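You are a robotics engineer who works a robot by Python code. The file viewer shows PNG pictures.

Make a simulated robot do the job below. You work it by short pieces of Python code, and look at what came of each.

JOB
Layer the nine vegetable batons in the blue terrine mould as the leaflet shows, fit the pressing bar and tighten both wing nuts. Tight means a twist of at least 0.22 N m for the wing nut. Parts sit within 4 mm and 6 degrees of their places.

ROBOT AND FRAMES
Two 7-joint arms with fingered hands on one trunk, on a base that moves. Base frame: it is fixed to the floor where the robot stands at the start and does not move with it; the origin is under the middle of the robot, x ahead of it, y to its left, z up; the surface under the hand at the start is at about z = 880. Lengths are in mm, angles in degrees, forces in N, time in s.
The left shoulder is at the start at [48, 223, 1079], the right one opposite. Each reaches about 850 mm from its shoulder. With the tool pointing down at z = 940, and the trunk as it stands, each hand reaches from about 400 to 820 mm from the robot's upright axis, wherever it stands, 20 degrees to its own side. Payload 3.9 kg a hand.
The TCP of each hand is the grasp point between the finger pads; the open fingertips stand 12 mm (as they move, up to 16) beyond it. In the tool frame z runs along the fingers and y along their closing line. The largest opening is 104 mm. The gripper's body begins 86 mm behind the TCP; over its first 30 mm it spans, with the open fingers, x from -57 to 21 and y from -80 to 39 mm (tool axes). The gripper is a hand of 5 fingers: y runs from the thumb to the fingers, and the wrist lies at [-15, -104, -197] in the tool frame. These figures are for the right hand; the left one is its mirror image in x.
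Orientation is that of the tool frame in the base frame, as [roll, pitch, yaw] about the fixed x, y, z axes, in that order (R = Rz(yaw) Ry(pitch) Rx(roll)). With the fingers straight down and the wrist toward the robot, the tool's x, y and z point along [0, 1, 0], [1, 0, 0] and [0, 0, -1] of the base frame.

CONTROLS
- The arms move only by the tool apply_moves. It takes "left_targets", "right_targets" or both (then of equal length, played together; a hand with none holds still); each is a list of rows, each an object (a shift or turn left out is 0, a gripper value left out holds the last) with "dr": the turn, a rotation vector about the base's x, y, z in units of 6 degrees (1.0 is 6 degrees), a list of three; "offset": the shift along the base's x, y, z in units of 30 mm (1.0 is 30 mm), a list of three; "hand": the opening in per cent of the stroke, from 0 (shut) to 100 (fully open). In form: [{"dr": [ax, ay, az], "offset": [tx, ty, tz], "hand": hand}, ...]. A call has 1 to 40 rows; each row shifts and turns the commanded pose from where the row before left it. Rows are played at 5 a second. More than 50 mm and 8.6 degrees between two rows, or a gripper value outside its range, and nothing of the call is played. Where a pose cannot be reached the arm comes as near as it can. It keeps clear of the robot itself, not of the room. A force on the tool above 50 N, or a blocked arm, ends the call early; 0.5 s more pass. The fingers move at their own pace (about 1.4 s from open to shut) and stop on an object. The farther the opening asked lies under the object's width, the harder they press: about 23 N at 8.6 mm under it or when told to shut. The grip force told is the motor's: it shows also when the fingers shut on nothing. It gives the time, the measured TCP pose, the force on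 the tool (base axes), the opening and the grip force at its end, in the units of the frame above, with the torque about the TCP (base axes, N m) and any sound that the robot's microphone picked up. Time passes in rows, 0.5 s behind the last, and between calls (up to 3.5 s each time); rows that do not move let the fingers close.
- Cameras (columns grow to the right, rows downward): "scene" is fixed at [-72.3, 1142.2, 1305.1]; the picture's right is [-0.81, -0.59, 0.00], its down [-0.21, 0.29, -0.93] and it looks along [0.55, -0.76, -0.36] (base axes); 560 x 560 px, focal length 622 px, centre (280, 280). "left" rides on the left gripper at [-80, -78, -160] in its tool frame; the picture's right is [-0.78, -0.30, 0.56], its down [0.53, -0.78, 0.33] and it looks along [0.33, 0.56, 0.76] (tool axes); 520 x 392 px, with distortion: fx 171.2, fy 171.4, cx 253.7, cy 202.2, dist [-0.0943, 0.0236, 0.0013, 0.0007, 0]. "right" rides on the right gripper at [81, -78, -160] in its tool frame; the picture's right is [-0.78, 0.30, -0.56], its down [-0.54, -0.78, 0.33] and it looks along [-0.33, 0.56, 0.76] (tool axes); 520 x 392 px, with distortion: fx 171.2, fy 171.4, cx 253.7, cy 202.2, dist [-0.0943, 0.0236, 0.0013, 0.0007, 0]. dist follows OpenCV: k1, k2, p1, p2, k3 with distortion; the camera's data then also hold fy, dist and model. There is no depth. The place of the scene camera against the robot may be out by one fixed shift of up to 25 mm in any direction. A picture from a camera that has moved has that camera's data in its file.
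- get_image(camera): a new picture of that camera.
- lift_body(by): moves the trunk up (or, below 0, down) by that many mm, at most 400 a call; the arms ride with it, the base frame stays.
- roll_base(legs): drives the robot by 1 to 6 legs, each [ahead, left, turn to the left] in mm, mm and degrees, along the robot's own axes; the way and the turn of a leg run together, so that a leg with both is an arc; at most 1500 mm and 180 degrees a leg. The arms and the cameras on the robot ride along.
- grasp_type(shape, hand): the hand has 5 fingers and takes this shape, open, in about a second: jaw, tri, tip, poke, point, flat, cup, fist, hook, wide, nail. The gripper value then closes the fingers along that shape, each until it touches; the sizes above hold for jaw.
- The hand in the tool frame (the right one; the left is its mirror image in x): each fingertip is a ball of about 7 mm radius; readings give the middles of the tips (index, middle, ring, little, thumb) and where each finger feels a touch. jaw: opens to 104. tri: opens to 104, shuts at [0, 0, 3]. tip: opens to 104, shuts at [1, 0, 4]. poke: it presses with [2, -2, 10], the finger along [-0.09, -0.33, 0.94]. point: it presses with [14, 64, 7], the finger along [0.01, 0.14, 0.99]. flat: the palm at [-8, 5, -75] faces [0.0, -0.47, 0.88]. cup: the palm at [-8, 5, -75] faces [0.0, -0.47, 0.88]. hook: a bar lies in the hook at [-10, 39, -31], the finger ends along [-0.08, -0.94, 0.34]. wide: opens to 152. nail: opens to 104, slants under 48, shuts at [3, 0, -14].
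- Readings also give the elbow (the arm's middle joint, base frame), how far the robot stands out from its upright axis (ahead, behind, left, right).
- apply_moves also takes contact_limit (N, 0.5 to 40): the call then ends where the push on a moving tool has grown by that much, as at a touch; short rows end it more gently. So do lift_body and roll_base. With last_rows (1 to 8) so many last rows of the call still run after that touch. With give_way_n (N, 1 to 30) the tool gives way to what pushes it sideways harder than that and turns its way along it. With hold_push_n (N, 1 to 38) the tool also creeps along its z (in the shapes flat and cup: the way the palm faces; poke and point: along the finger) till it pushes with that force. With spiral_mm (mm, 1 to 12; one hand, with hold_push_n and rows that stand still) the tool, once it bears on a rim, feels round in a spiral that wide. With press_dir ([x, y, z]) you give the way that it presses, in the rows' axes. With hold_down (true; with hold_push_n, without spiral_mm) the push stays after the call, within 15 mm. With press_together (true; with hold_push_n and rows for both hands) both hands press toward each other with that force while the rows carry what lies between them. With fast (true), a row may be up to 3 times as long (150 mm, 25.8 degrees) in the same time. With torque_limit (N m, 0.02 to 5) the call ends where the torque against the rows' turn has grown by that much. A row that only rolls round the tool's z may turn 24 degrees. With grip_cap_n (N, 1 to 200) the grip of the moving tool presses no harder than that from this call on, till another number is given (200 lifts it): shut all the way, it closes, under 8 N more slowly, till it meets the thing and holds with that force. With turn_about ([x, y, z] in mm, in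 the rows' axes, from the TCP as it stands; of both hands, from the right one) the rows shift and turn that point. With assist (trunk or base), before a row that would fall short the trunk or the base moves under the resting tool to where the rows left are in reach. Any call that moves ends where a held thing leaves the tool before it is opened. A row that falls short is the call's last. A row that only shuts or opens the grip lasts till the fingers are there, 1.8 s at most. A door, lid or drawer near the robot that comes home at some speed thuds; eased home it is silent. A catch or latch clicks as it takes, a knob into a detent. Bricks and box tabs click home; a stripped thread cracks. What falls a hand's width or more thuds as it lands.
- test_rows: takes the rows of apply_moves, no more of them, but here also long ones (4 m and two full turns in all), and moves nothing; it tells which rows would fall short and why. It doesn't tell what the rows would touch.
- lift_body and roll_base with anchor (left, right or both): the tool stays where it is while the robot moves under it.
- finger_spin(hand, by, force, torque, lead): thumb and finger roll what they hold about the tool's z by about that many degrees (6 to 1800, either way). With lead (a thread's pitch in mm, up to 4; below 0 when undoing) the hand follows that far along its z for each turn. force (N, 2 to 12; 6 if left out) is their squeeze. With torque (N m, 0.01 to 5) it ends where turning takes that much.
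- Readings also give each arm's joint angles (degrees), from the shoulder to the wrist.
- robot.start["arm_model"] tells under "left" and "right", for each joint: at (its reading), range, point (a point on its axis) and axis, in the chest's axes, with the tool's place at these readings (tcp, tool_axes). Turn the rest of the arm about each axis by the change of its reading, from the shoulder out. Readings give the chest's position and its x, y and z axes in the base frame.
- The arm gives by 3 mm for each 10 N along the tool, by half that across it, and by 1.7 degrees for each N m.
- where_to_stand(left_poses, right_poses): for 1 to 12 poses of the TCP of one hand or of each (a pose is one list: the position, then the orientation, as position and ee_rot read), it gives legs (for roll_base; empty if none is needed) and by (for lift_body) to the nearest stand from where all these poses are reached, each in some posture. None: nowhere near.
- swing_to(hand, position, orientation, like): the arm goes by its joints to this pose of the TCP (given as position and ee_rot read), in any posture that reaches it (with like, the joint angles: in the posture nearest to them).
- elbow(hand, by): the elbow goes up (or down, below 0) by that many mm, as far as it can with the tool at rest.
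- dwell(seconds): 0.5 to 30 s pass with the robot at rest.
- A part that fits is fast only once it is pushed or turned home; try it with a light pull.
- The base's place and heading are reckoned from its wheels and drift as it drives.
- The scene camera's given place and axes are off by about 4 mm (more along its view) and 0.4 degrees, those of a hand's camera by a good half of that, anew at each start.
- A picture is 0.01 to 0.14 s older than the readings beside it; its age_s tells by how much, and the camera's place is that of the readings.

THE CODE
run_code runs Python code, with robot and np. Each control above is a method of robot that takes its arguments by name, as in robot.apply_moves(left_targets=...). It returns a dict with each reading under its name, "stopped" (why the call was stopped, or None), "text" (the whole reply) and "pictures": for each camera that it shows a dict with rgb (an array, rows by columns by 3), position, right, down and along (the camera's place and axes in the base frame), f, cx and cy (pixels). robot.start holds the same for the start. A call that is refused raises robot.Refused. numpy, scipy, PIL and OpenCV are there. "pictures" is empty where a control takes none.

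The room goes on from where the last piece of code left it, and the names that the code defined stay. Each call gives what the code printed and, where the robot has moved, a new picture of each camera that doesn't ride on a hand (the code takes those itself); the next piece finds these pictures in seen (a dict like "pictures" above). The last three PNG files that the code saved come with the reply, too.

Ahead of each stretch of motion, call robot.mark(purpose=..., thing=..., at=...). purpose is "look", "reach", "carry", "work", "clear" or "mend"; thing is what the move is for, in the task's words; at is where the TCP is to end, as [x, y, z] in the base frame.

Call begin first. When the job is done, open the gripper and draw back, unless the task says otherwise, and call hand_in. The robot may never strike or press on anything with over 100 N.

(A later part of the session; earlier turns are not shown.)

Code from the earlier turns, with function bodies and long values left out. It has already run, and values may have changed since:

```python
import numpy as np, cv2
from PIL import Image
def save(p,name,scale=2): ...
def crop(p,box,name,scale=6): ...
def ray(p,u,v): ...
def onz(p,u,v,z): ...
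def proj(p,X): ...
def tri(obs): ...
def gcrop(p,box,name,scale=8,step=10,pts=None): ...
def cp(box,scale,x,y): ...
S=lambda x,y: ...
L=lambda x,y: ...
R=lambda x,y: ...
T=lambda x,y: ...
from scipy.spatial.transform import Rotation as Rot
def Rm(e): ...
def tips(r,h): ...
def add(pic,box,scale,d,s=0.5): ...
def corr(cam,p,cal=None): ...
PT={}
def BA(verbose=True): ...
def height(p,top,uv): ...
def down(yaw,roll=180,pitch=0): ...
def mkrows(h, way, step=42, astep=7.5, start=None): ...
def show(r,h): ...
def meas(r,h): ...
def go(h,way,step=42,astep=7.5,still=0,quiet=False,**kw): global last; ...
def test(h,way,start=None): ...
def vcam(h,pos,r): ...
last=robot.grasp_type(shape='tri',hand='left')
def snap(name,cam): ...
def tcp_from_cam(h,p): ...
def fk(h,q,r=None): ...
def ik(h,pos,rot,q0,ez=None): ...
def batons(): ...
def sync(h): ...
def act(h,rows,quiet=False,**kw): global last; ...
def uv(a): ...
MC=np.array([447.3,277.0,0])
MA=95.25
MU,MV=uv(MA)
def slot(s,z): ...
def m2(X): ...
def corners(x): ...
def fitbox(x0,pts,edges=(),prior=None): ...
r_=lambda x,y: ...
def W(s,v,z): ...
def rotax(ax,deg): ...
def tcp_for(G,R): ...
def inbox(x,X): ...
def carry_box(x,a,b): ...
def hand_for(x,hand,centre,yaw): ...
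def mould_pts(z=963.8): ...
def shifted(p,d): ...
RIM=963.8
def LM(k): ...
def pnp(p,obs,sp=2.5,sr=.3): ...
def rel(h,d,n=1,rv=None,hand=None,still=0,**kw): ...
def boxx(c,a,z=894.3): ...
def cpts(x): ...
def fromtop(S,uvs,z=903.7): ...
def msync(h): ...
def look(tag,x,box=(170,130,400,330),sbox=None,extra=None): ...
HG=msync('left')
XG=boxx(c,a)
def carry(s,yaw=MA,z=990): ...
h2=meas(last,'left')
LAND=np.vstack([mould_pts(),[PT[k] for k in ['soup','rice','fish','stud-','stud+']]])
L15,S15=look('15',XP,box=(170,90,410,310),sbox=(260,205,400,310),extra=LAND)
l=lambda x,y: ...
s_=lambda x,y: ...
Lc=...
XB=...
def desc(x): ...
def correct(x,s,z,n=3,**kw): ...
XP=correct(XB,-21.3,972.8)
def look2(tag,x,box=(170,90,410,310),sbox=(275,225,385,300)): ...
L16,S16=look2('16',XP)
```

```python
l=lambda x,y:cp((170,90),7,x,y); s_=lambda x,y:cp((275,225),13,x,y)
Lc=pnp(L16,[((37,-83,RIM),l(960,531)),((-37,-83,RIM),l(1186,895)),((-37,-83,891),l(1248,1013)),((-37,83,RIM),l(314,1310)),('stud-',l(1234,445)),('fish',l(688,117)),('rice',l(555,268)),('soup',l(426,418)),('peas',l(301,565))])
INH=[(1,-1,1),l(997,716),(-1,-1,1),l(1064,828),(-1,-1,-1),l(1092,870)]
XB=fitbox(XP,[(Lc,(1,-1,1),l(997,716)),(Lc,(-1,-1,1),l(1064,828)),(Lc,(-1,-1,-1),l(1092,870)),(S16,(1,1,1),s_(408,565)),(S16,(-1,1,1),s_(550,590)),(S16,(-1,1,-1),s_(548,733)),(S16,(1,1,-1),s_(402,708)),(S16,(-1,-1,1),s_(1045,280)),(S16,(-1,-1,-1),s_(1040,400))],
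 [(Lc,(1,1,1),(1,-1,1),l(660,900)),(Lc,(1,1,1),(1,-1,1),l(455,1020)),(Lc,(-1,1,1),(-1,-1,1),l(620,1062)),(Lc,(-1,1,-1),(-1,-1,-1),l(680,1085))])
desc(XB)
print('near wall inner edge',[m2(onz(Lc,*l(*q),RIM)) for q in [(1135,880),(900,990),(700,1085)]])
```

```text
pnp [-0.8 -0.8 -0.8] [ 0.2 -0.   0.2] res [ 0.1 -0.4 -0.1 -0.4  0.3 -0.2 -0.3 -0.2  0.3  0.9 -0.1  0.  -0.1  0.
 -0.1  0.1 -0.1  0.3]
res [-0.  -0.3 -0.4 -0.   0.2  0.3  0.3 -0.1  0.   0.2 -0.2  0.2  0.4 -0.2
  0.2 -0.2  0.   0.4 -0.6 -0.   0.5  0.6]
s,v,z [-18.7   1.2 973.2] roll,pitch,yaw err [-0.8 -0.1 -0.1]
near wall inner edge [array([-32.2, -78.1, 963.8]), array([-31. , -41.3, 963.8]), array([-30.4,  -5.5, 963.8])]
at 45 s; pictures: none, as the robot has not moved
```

```python
rel('left',-MU*3.0-MV*1.0+[0,0,-1.2],contact_limit=2.5,still=2); print(m2(meas(last,'left')[0]))
XP=np.r_[W(-21.7,0,972),0,0,np.radians(MA-90)]
L17,S17=look2('17',XP,box=(230,130,370,260))
```

```text
t 45.6 stopped None
  left_position [427.5, 276.8, 977.3]
  left_ee_rot [177.8, 0.8, 97.7]
  left_force [0.6, -0.1, -0.9]
  left_mean force [0.09, 0.03, -0.33]
  left_moment [-0.01, 0.01, 0.02]
  left_finger_gap 13.4
  left_gripper_force 15.1
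  left_shape tri
  left_fingertips [[-9.1, 13.0, 4.1], [9.1, 13.4, 4.3], [24.9, -6.0, -65.5], [36.6, -5.9, -69.8], [-0.2, -16.6, 4.0]]
  left_touch [[-9.4, 8.1, 3.3], [9.5, 8.9, 3.7], None, None, [0.3, -10.9, 2.9]]
  left_joint angles [-7.2, 125.6, 21.7, 133.4, 77.4, -53.5, 78.2]
  left joints allow a turn about the tool's z of [230.0, -110.0]
[-19.7   1.6 977.3]
at 46 s; pictures: scene, a.png, b.png
```

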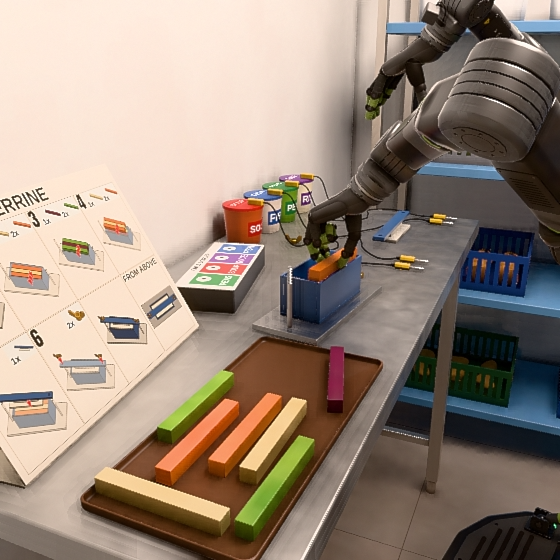

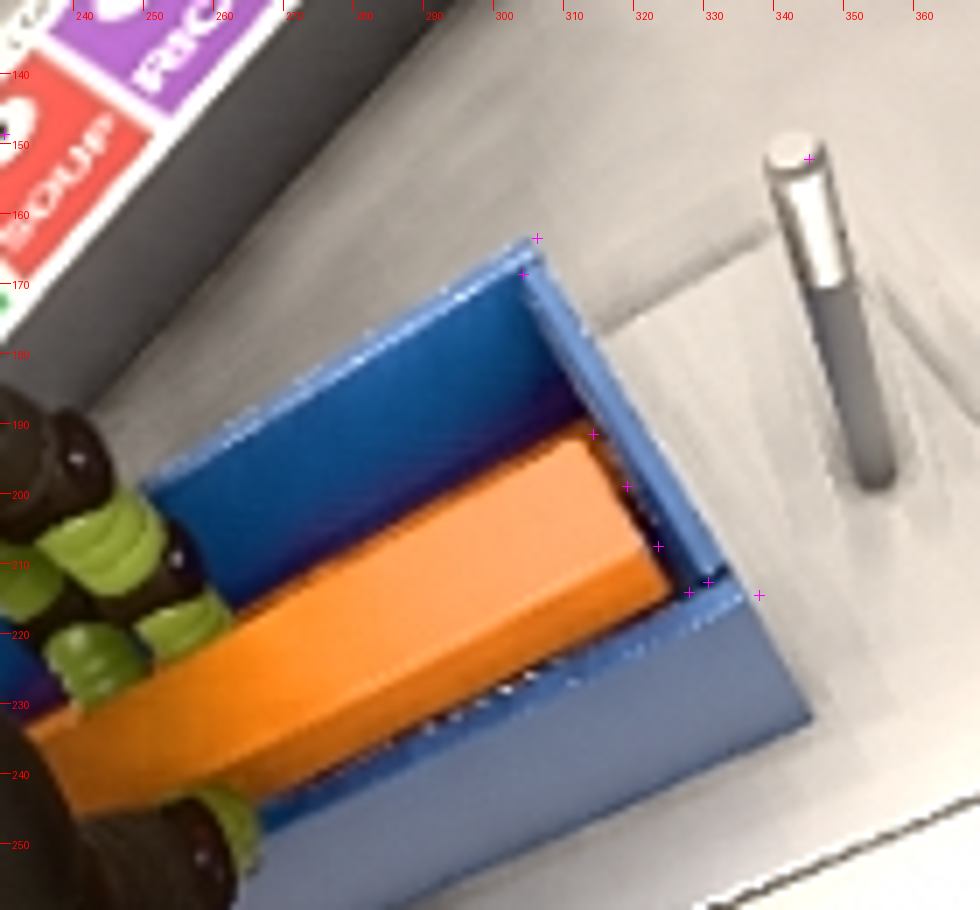

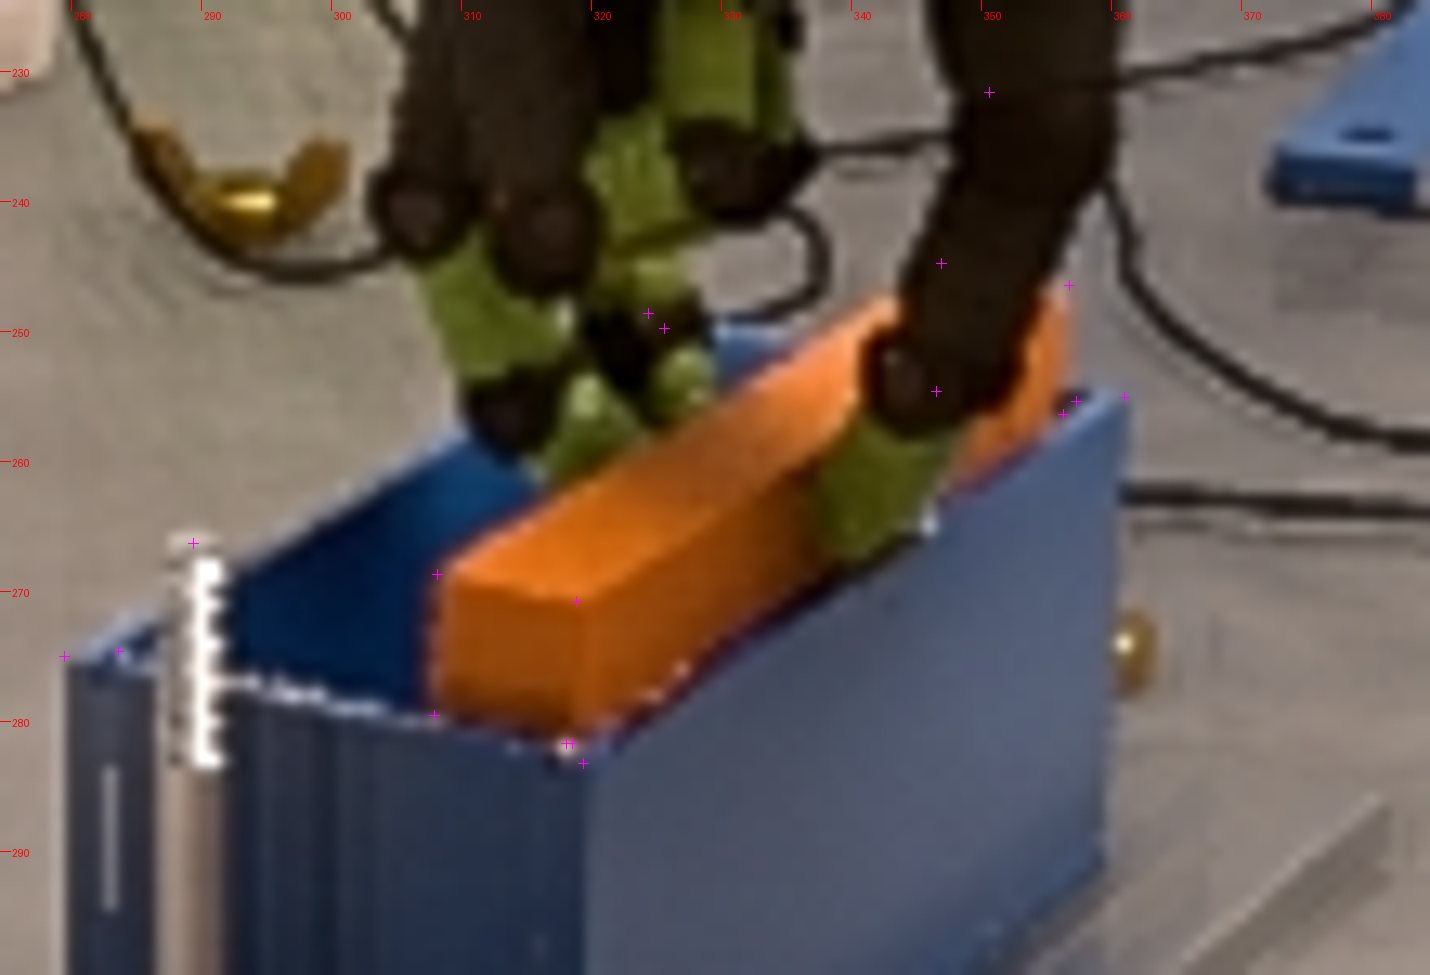

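```python
act('left',[{'hand':32}])
XP=np.r_[W(-21.7,0,908.4),0,0,np.radians(MA-90)]
L18=snap('L18','left');R18=snap('R18','right')
ref=np.vstack([cpts(XP),LAND])
gcrop(L18,(170,90,410,310),'a.png',7,pts=ref);gcrop(R18,(0,120,200,265),'b.png',7,pts=ref)
```

```text
t 47.3 stopped None
  left_position [427.2, 276.8, 977.6]
  left_ee_rot [177.8, 0.7, 97.7]
  left_force [-1.6, 1.1, 0.6]
  left_mean force [0.05, -0.21, -0.36]
  left_moment [0.02, -0.05, -0.01]
  left_finger_gap 33.3
  left_gripper_force 0.2
  left_shape tri
  left_fingertips [[-8.8, 23.7, 4.3], [9.0, 23.8, 3.9], [24.6, -6.7, -56.2], [36.3, -9.3, -64.0], [0.7, -25.0, 2.4]]
  left_joint angles [-7.1, 125.6, 21.6, 133.4, 77.5, -53.5, 78.1]
  left joints allow a turn about the tool's z of [230.0, -110.0]
at 47 s; pictures: scene, a.png, b.png
```

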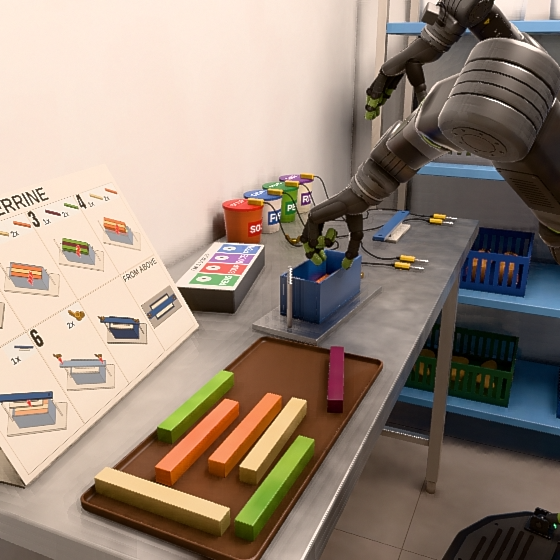

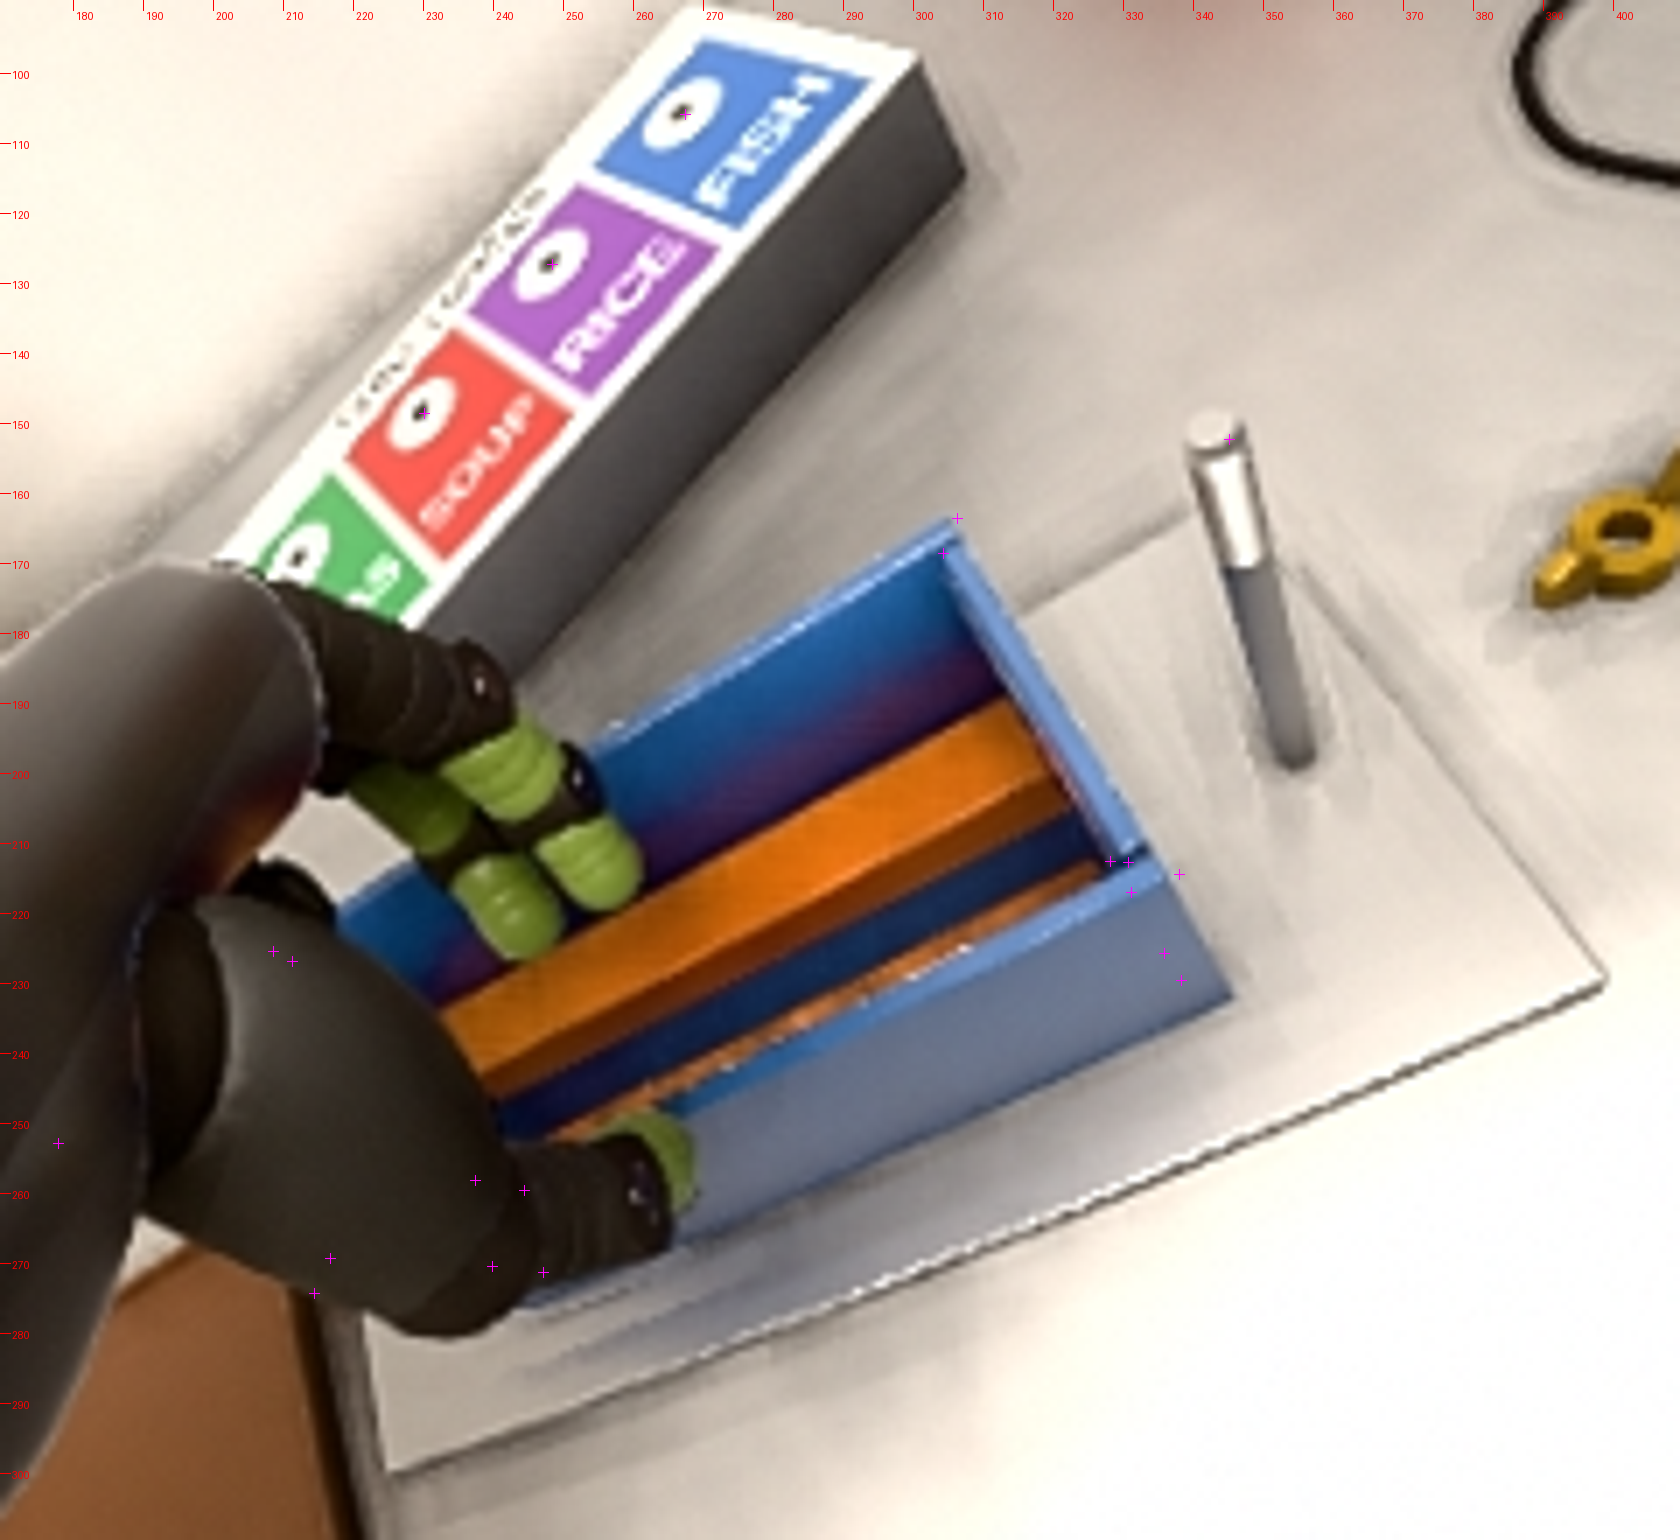

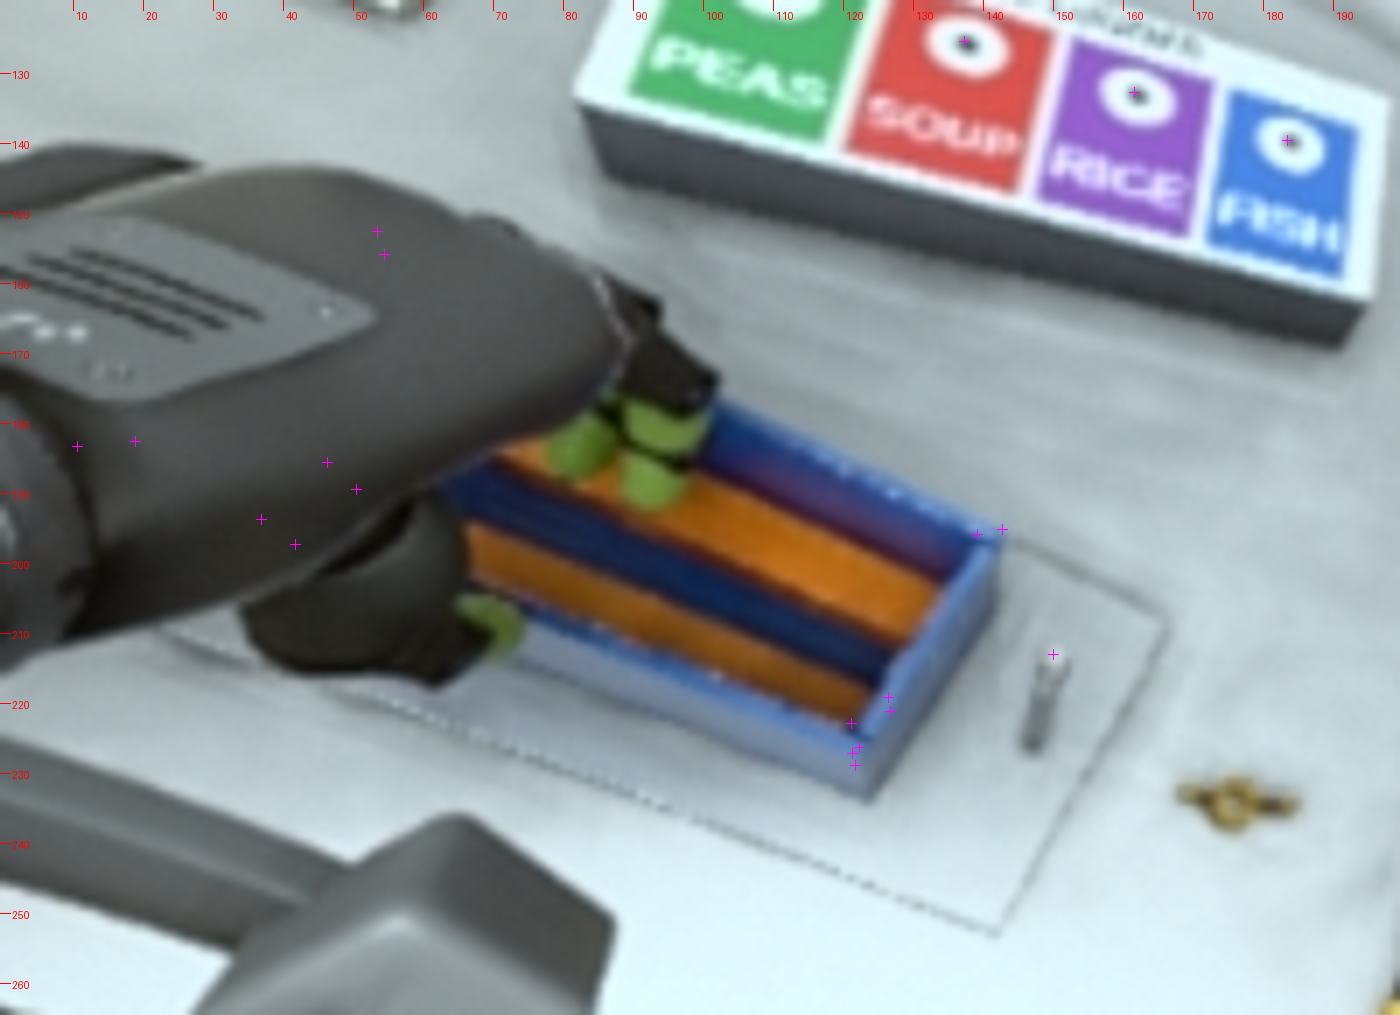

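```python
l=lambda x,y:cp((170,90),7,x,y)
Lc=pnp(L18,[((37,-83,RIM),l(948,516)),((-37,-83,RIM),l(1168,874)),((-37,-83,891),l(1233,997)),('stud-',l(1215,430)),('fish',l(682,113)),('rice',l(549,263)),('soup',l(421,411)),('peas',l(298,557))])
for z in (915.5,917.5,919.5):
    print(z,'far baton: far edge',[m2(onz(Lc,*l(*q),z))[:2] for q in [(1000,695),(445,1005)]],'near edge',[m2(onz(Lc,*l(*q),z))[:2] for q in [(1045,765),(485,1068)]],'bottom',[m2(onz(Lc,*l(*q),z-18.8))[:2] for q in [(1068,805),(497,1100)]],'\n   near baton',[m2(onz(Lc,*l(*q),z))[:2] for q in [(1095,860),(550,1135)]])
from scipy.ndimage import map_coordinates
def rect(p,z,srange=(-40,40),vrange=(-90,90),k=6):
    s=np.arange(srange[1],srange[0],-1/k); v=np.arange(vrange[1],vrange[0],-1/k); Vv,Ss=np.meshgrid(v,s)
    X=MC+Ss.reshape(-1,1)*MU+Vv.reshape(-1,1)*MV+[0,0,z]; U=proj(p,X)
    im=np.stack([map_coordinates(p['rgb'][...,i].astype(float),[U[:,1],U[:,0]],order=1).reshape(Ss.shape) for i in range(3)],-1)
    im=Image.fromarray(im.astype(np.uint8))
    from PIL import ImageDraw
    d=ImageDraw.Draw(im)
    for t in range(-30,31,10):
        y=(srange[1]-t)*k
        for x in range(0,im.width,120): d.line([(x,y),(x+12,y)],fill=(255,255,255))
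        d.text((14,y-5),str(t),fill=(255,255,0))
    for t in (-78,-75,0,75,78):
        x=(vrange[1]-t)*k; d.line([(x,0),(x,15)],fill=(255,0,255)); d.line([(x,im.height-15),(x,im.height)],fill=(255,0,255))
    return im
def stack(ims,name):
    o=Image.new('RGB',(max(i.width for i in ims),sum(i.height+6 for i in ims))); y=0
    for i in ims: o.paste(i,(0,y)); y+=i.height+6
    o.save(name)
r_=lambda x,y:cp((0,120),7,x,y)
Rc=pnp(R18,[((37,-83,RIM),r_(1001,531)),((-37,-83,RIM),r_(866,745)),((-37,-83,891),r_(870,801)),('stud-',r_(1053,660)),('fish',r_(1291,142)),('rice',r_(1138,95)),('soup',r_(967,43)),('p--',r_(1000,934))])
stack([rect(Lc,917.5,k=8),rect(Rc,917.5,k=8)],'a.png')
```

```text
pnp [-1.2 -1.3 -1.7] [-0.  -0.2  0.1] res [-0.1 -0.2 -0.2 -0.4  0.3 -0.1  0.2  0.6 -0.  -0.1  0.  -0.1 -0.   0.1
 -0.3  0.2]
915.5 far baton: far edge [array([ 29.7, -73.8]), array([31., 73.])] near edge [array([ 11.2, -74.6]), array([10.9, 65.3])] bottom [array([ 10.4, -74. ]), array([11.2, 76.5])] 
   near baton [array([-10.7, -73.9]), array([-10.8,  52.4])]
917.5 far baton: far edge [array([ 28.5, -73.9]), array([29.7, 71.5])] near edge [array([ 10.1, -74.6]), array([ 9.9, 64. ])] bottom [array([  9.4, -74.1]), array([10.3, 75.2])] 
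   near baton [array([-11.5, -73.9]), array([-11.7,  51.2])]
919.5 far baton: far edge [array([ 27.3, -73.9]), array([28.5, 70.1])] near edge [array([  9.1, -74.7]), array([ 8.8, 62.6])] bottom [array([  8.5, -74.1]), array([ 9.3, 73.9])] 
   near baton [array([-12.3, -74. ]), array([-12.5,  49.9])]
pnp [ 0.6  0.3 -0.9] [ 0.1 -0.   0.1] res [ 0.5  0.1 -0.7  0.9  0.6 -0.2  0.3 -0.4 -0.1  0.1 -0.2 -0.  -0.   0.
 -0.6 -0.4]
at 47 s; pictures: a.png
```

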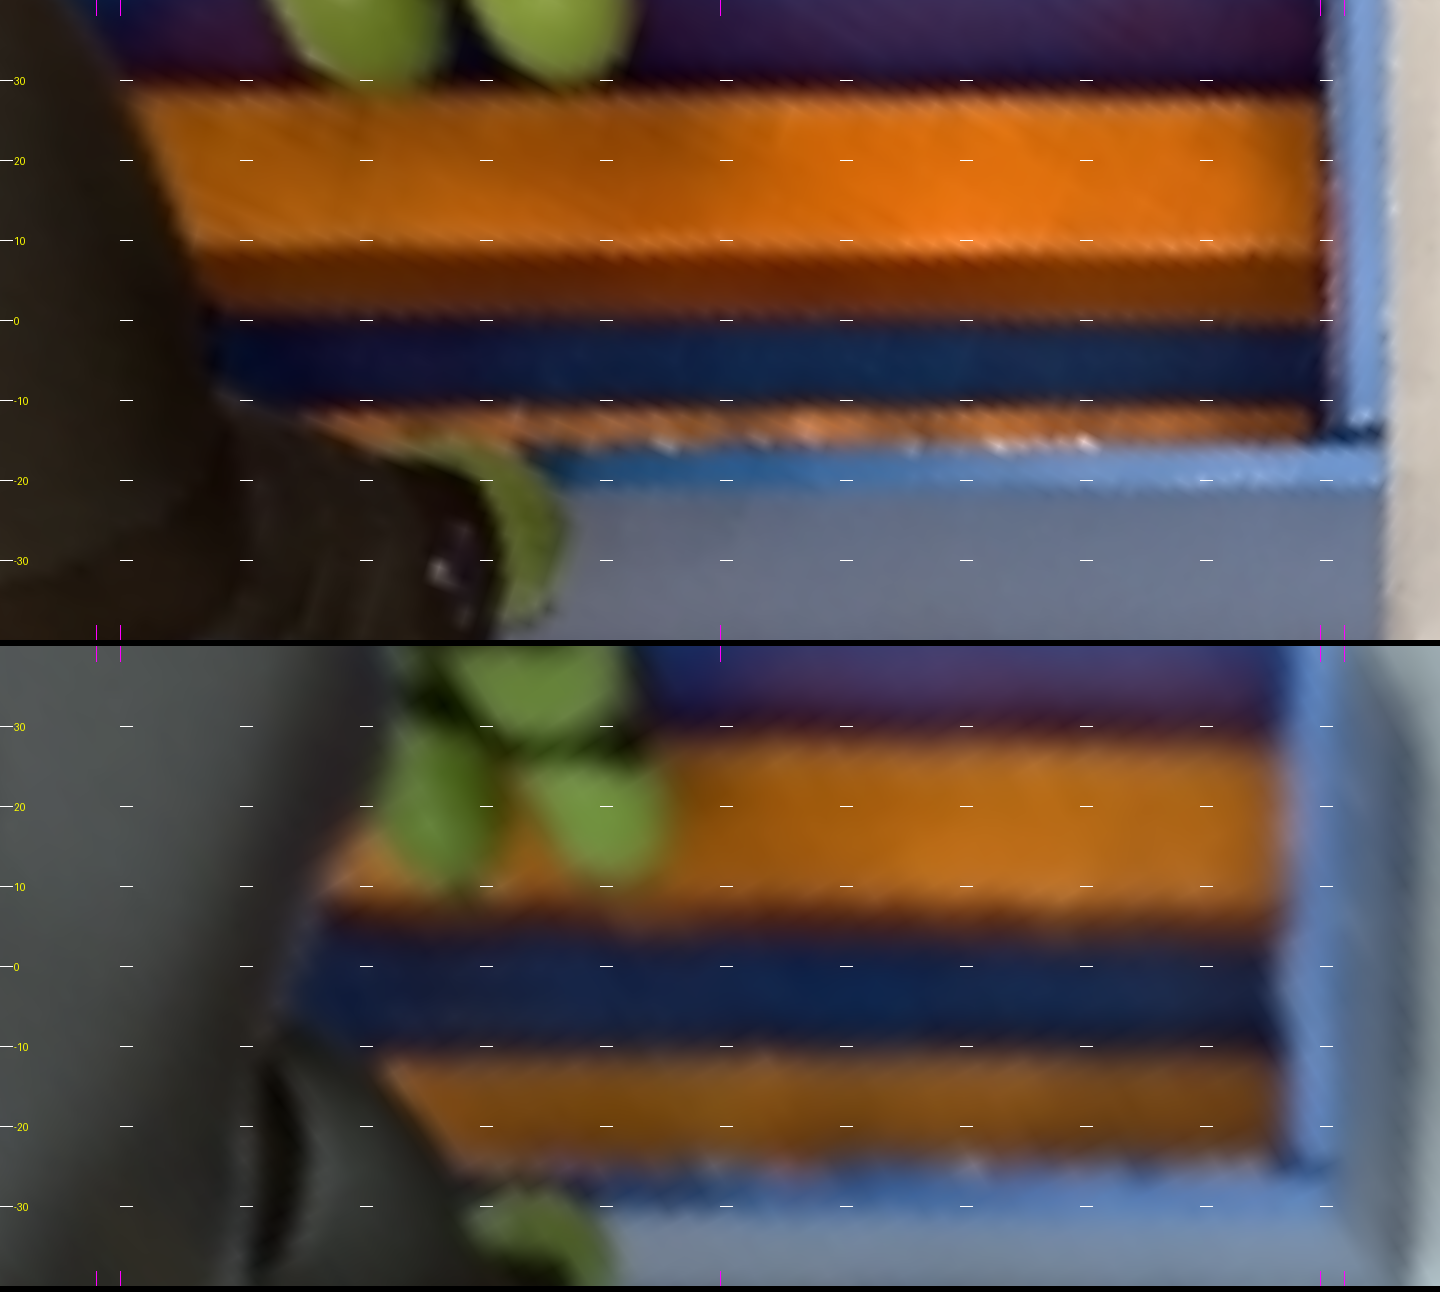

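```python
RT=rotax(MV,-6)*down(MA); TH=np.array([0.3,-59.1,1.4])
def thumb_at(s,v,z): return W(s,v,z)-RT.apply(TH)
robot.mark(purpose='work',thing='orange batons, slid to the mould walls',at=thumb_at(-1.3,0,911).tolist())
p0=msync('left')[0]
go('left',[(p0+[0,0,14]+MU*10,None,60,20),(thumb_at(-1.3,0,992),RT,100,25)],quiet=True)
last=robot.grasp_type(shape='jaw',hand='left')
msync('left')
go('left',[(thumb_at(-1.3,0,932),RT,100,16)],still=1)
print([m2(t) for t in tips(last,'left')])
L19=snap('L19','left');S19=snap('S19','scene');R19=snap('R19','right')
save(L19,'a.png',3); gcrop(S19,(200,180,385,330),'b.png',8,pts=tips(last,'left'));gcrop(R19,(0,90,200,265),'c.png',6)
```

```text
t 51.2 stopped None
  left_position [502.7, 283.3, 938.3]
  left_ee_rot [173.9, 0.0, 95.2]
  left_force [-0.8, -0.2, 0.2]
  left_moment [-0.01, -0.02, 0.0]
  left_finger_gap 98.3
  left_gripper_force 0.0
  left_shape jaw
  left_fingertips [[-6.3, 57.5, 3.4], [9.7, 58.9, 4.3], [27.2, 58.9, 0.0], [41.7, 53.5, -16.7], [-0.3, -59.3, 2.2]]
  left_joint angles [-23.8, 130.0, 24.7, 122.8, 63.7, -44.4, 82.8]
  left joints allow a turn about the tool's z of [20.0, -120.0]
  rows 5 cmd [504.4 281.9 939.6] err [-1.7  1.4 -1.3]
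[array([113.3,  -5.1, 941. ]), array([114.8,  10.9, 940.3]), array([114.3,  28.4, 944.6]), array([107.2,  42.9, 960.6]), array([ -3. ,   1. , 929.8])]
at 51 s; pictures: scene, a.png, b.png, c.png
```

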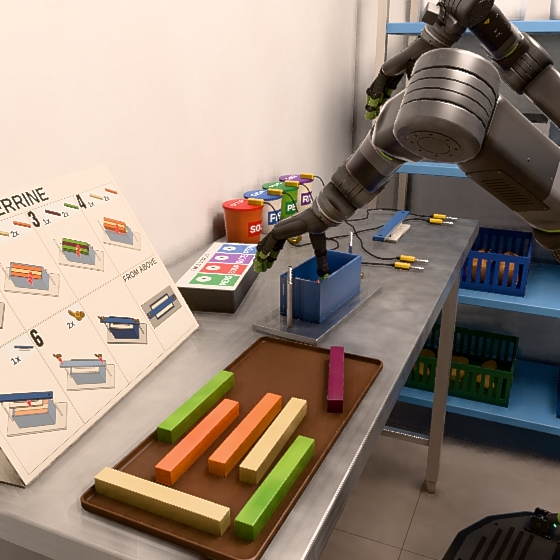

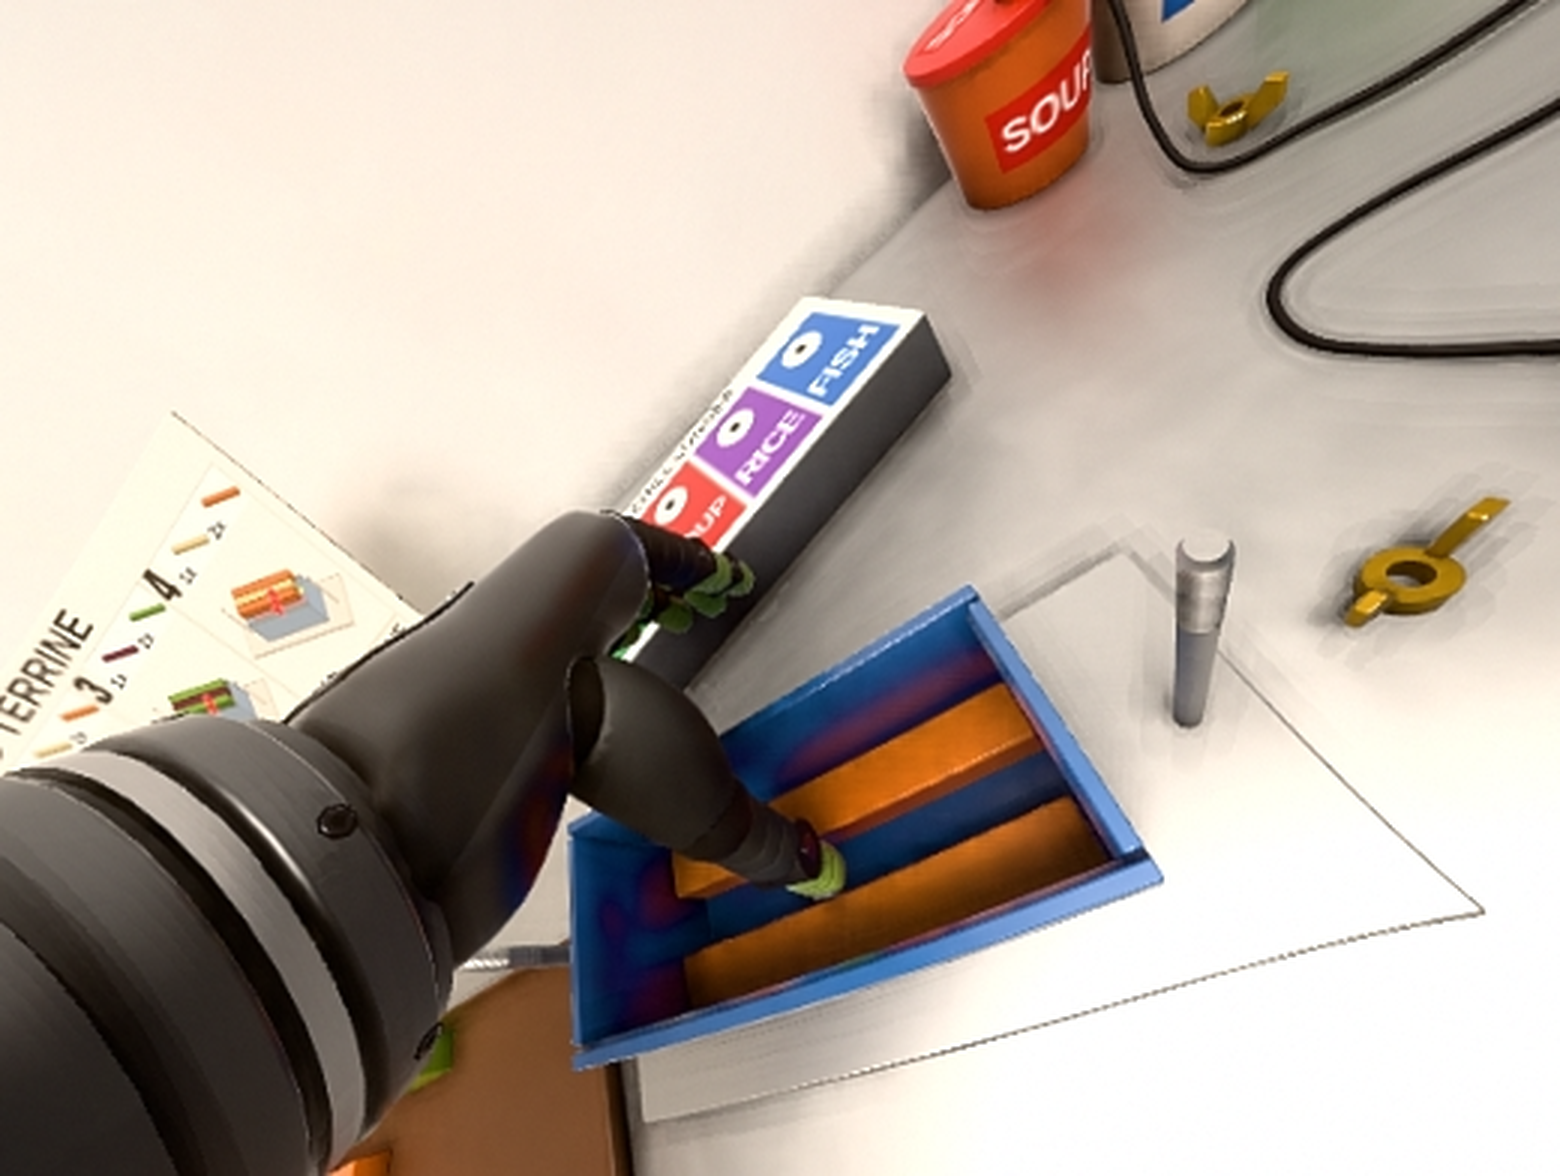

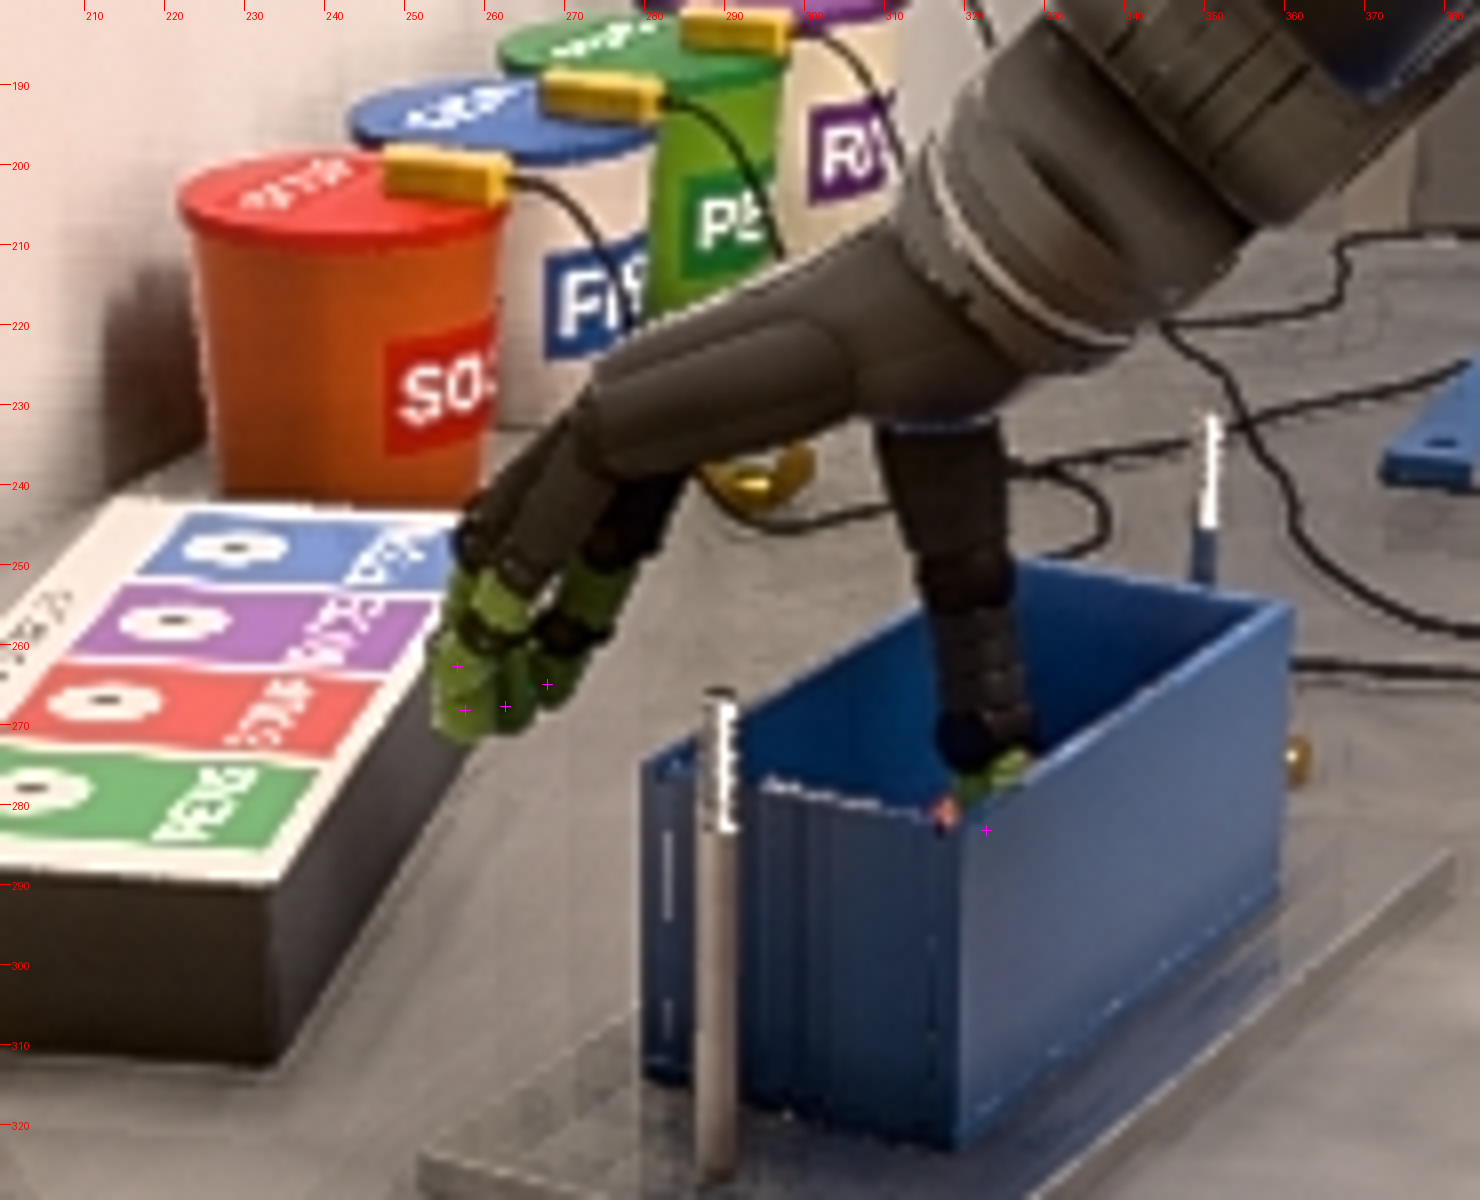

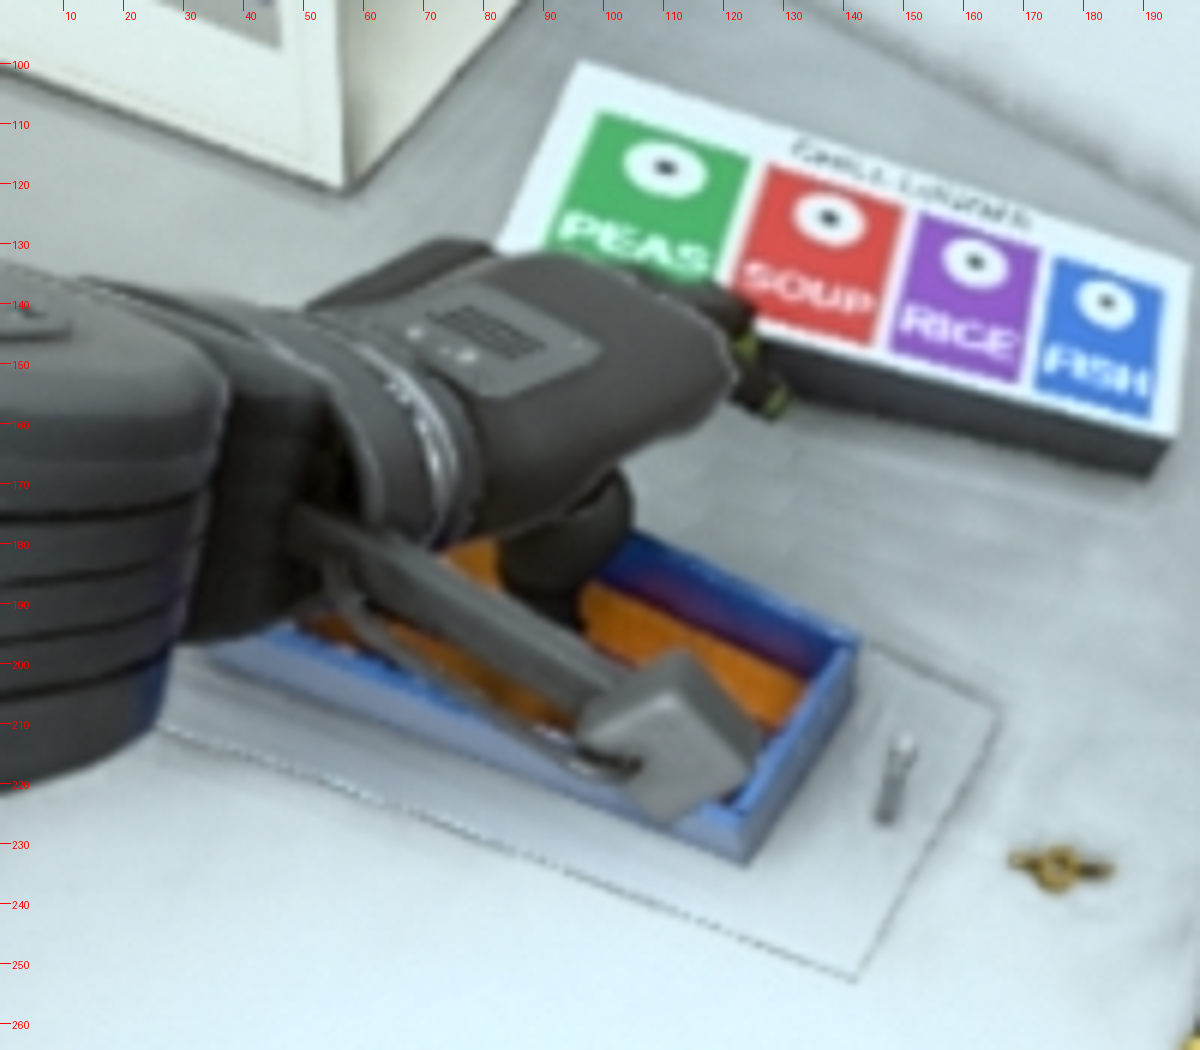

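```python
rel('left',MU*1.2+[0,0,-17.5],n=3,contact_limit=3,quiet=True); print(last['stopped'],m2(tips(last,'left')[4]),last['left_force'],last.get('left_touch'))
if last['stopped'] is None:
    rel('left',MU*9,n=4,contact_limit=2.5,quiet=True); print(last['stopped'],m2(tips(last,'left')[4]),last['left_force'],last.get('left_touch'))
L19=snap('L19','left'); gcrop(L19,(170,170,410,370),'a.png',7,pts=LAND)
```

```text
None [ -1.9  -0.2 914.6] [0.3, 0.2, -0.1] None
None [  4.5  -1.7 914.5] [-0.8, 0.5, -0.8] [None, None, None, None, [-0.7, -53.2, -1.2]]
at 54 s; pictures: scene, a.png
```

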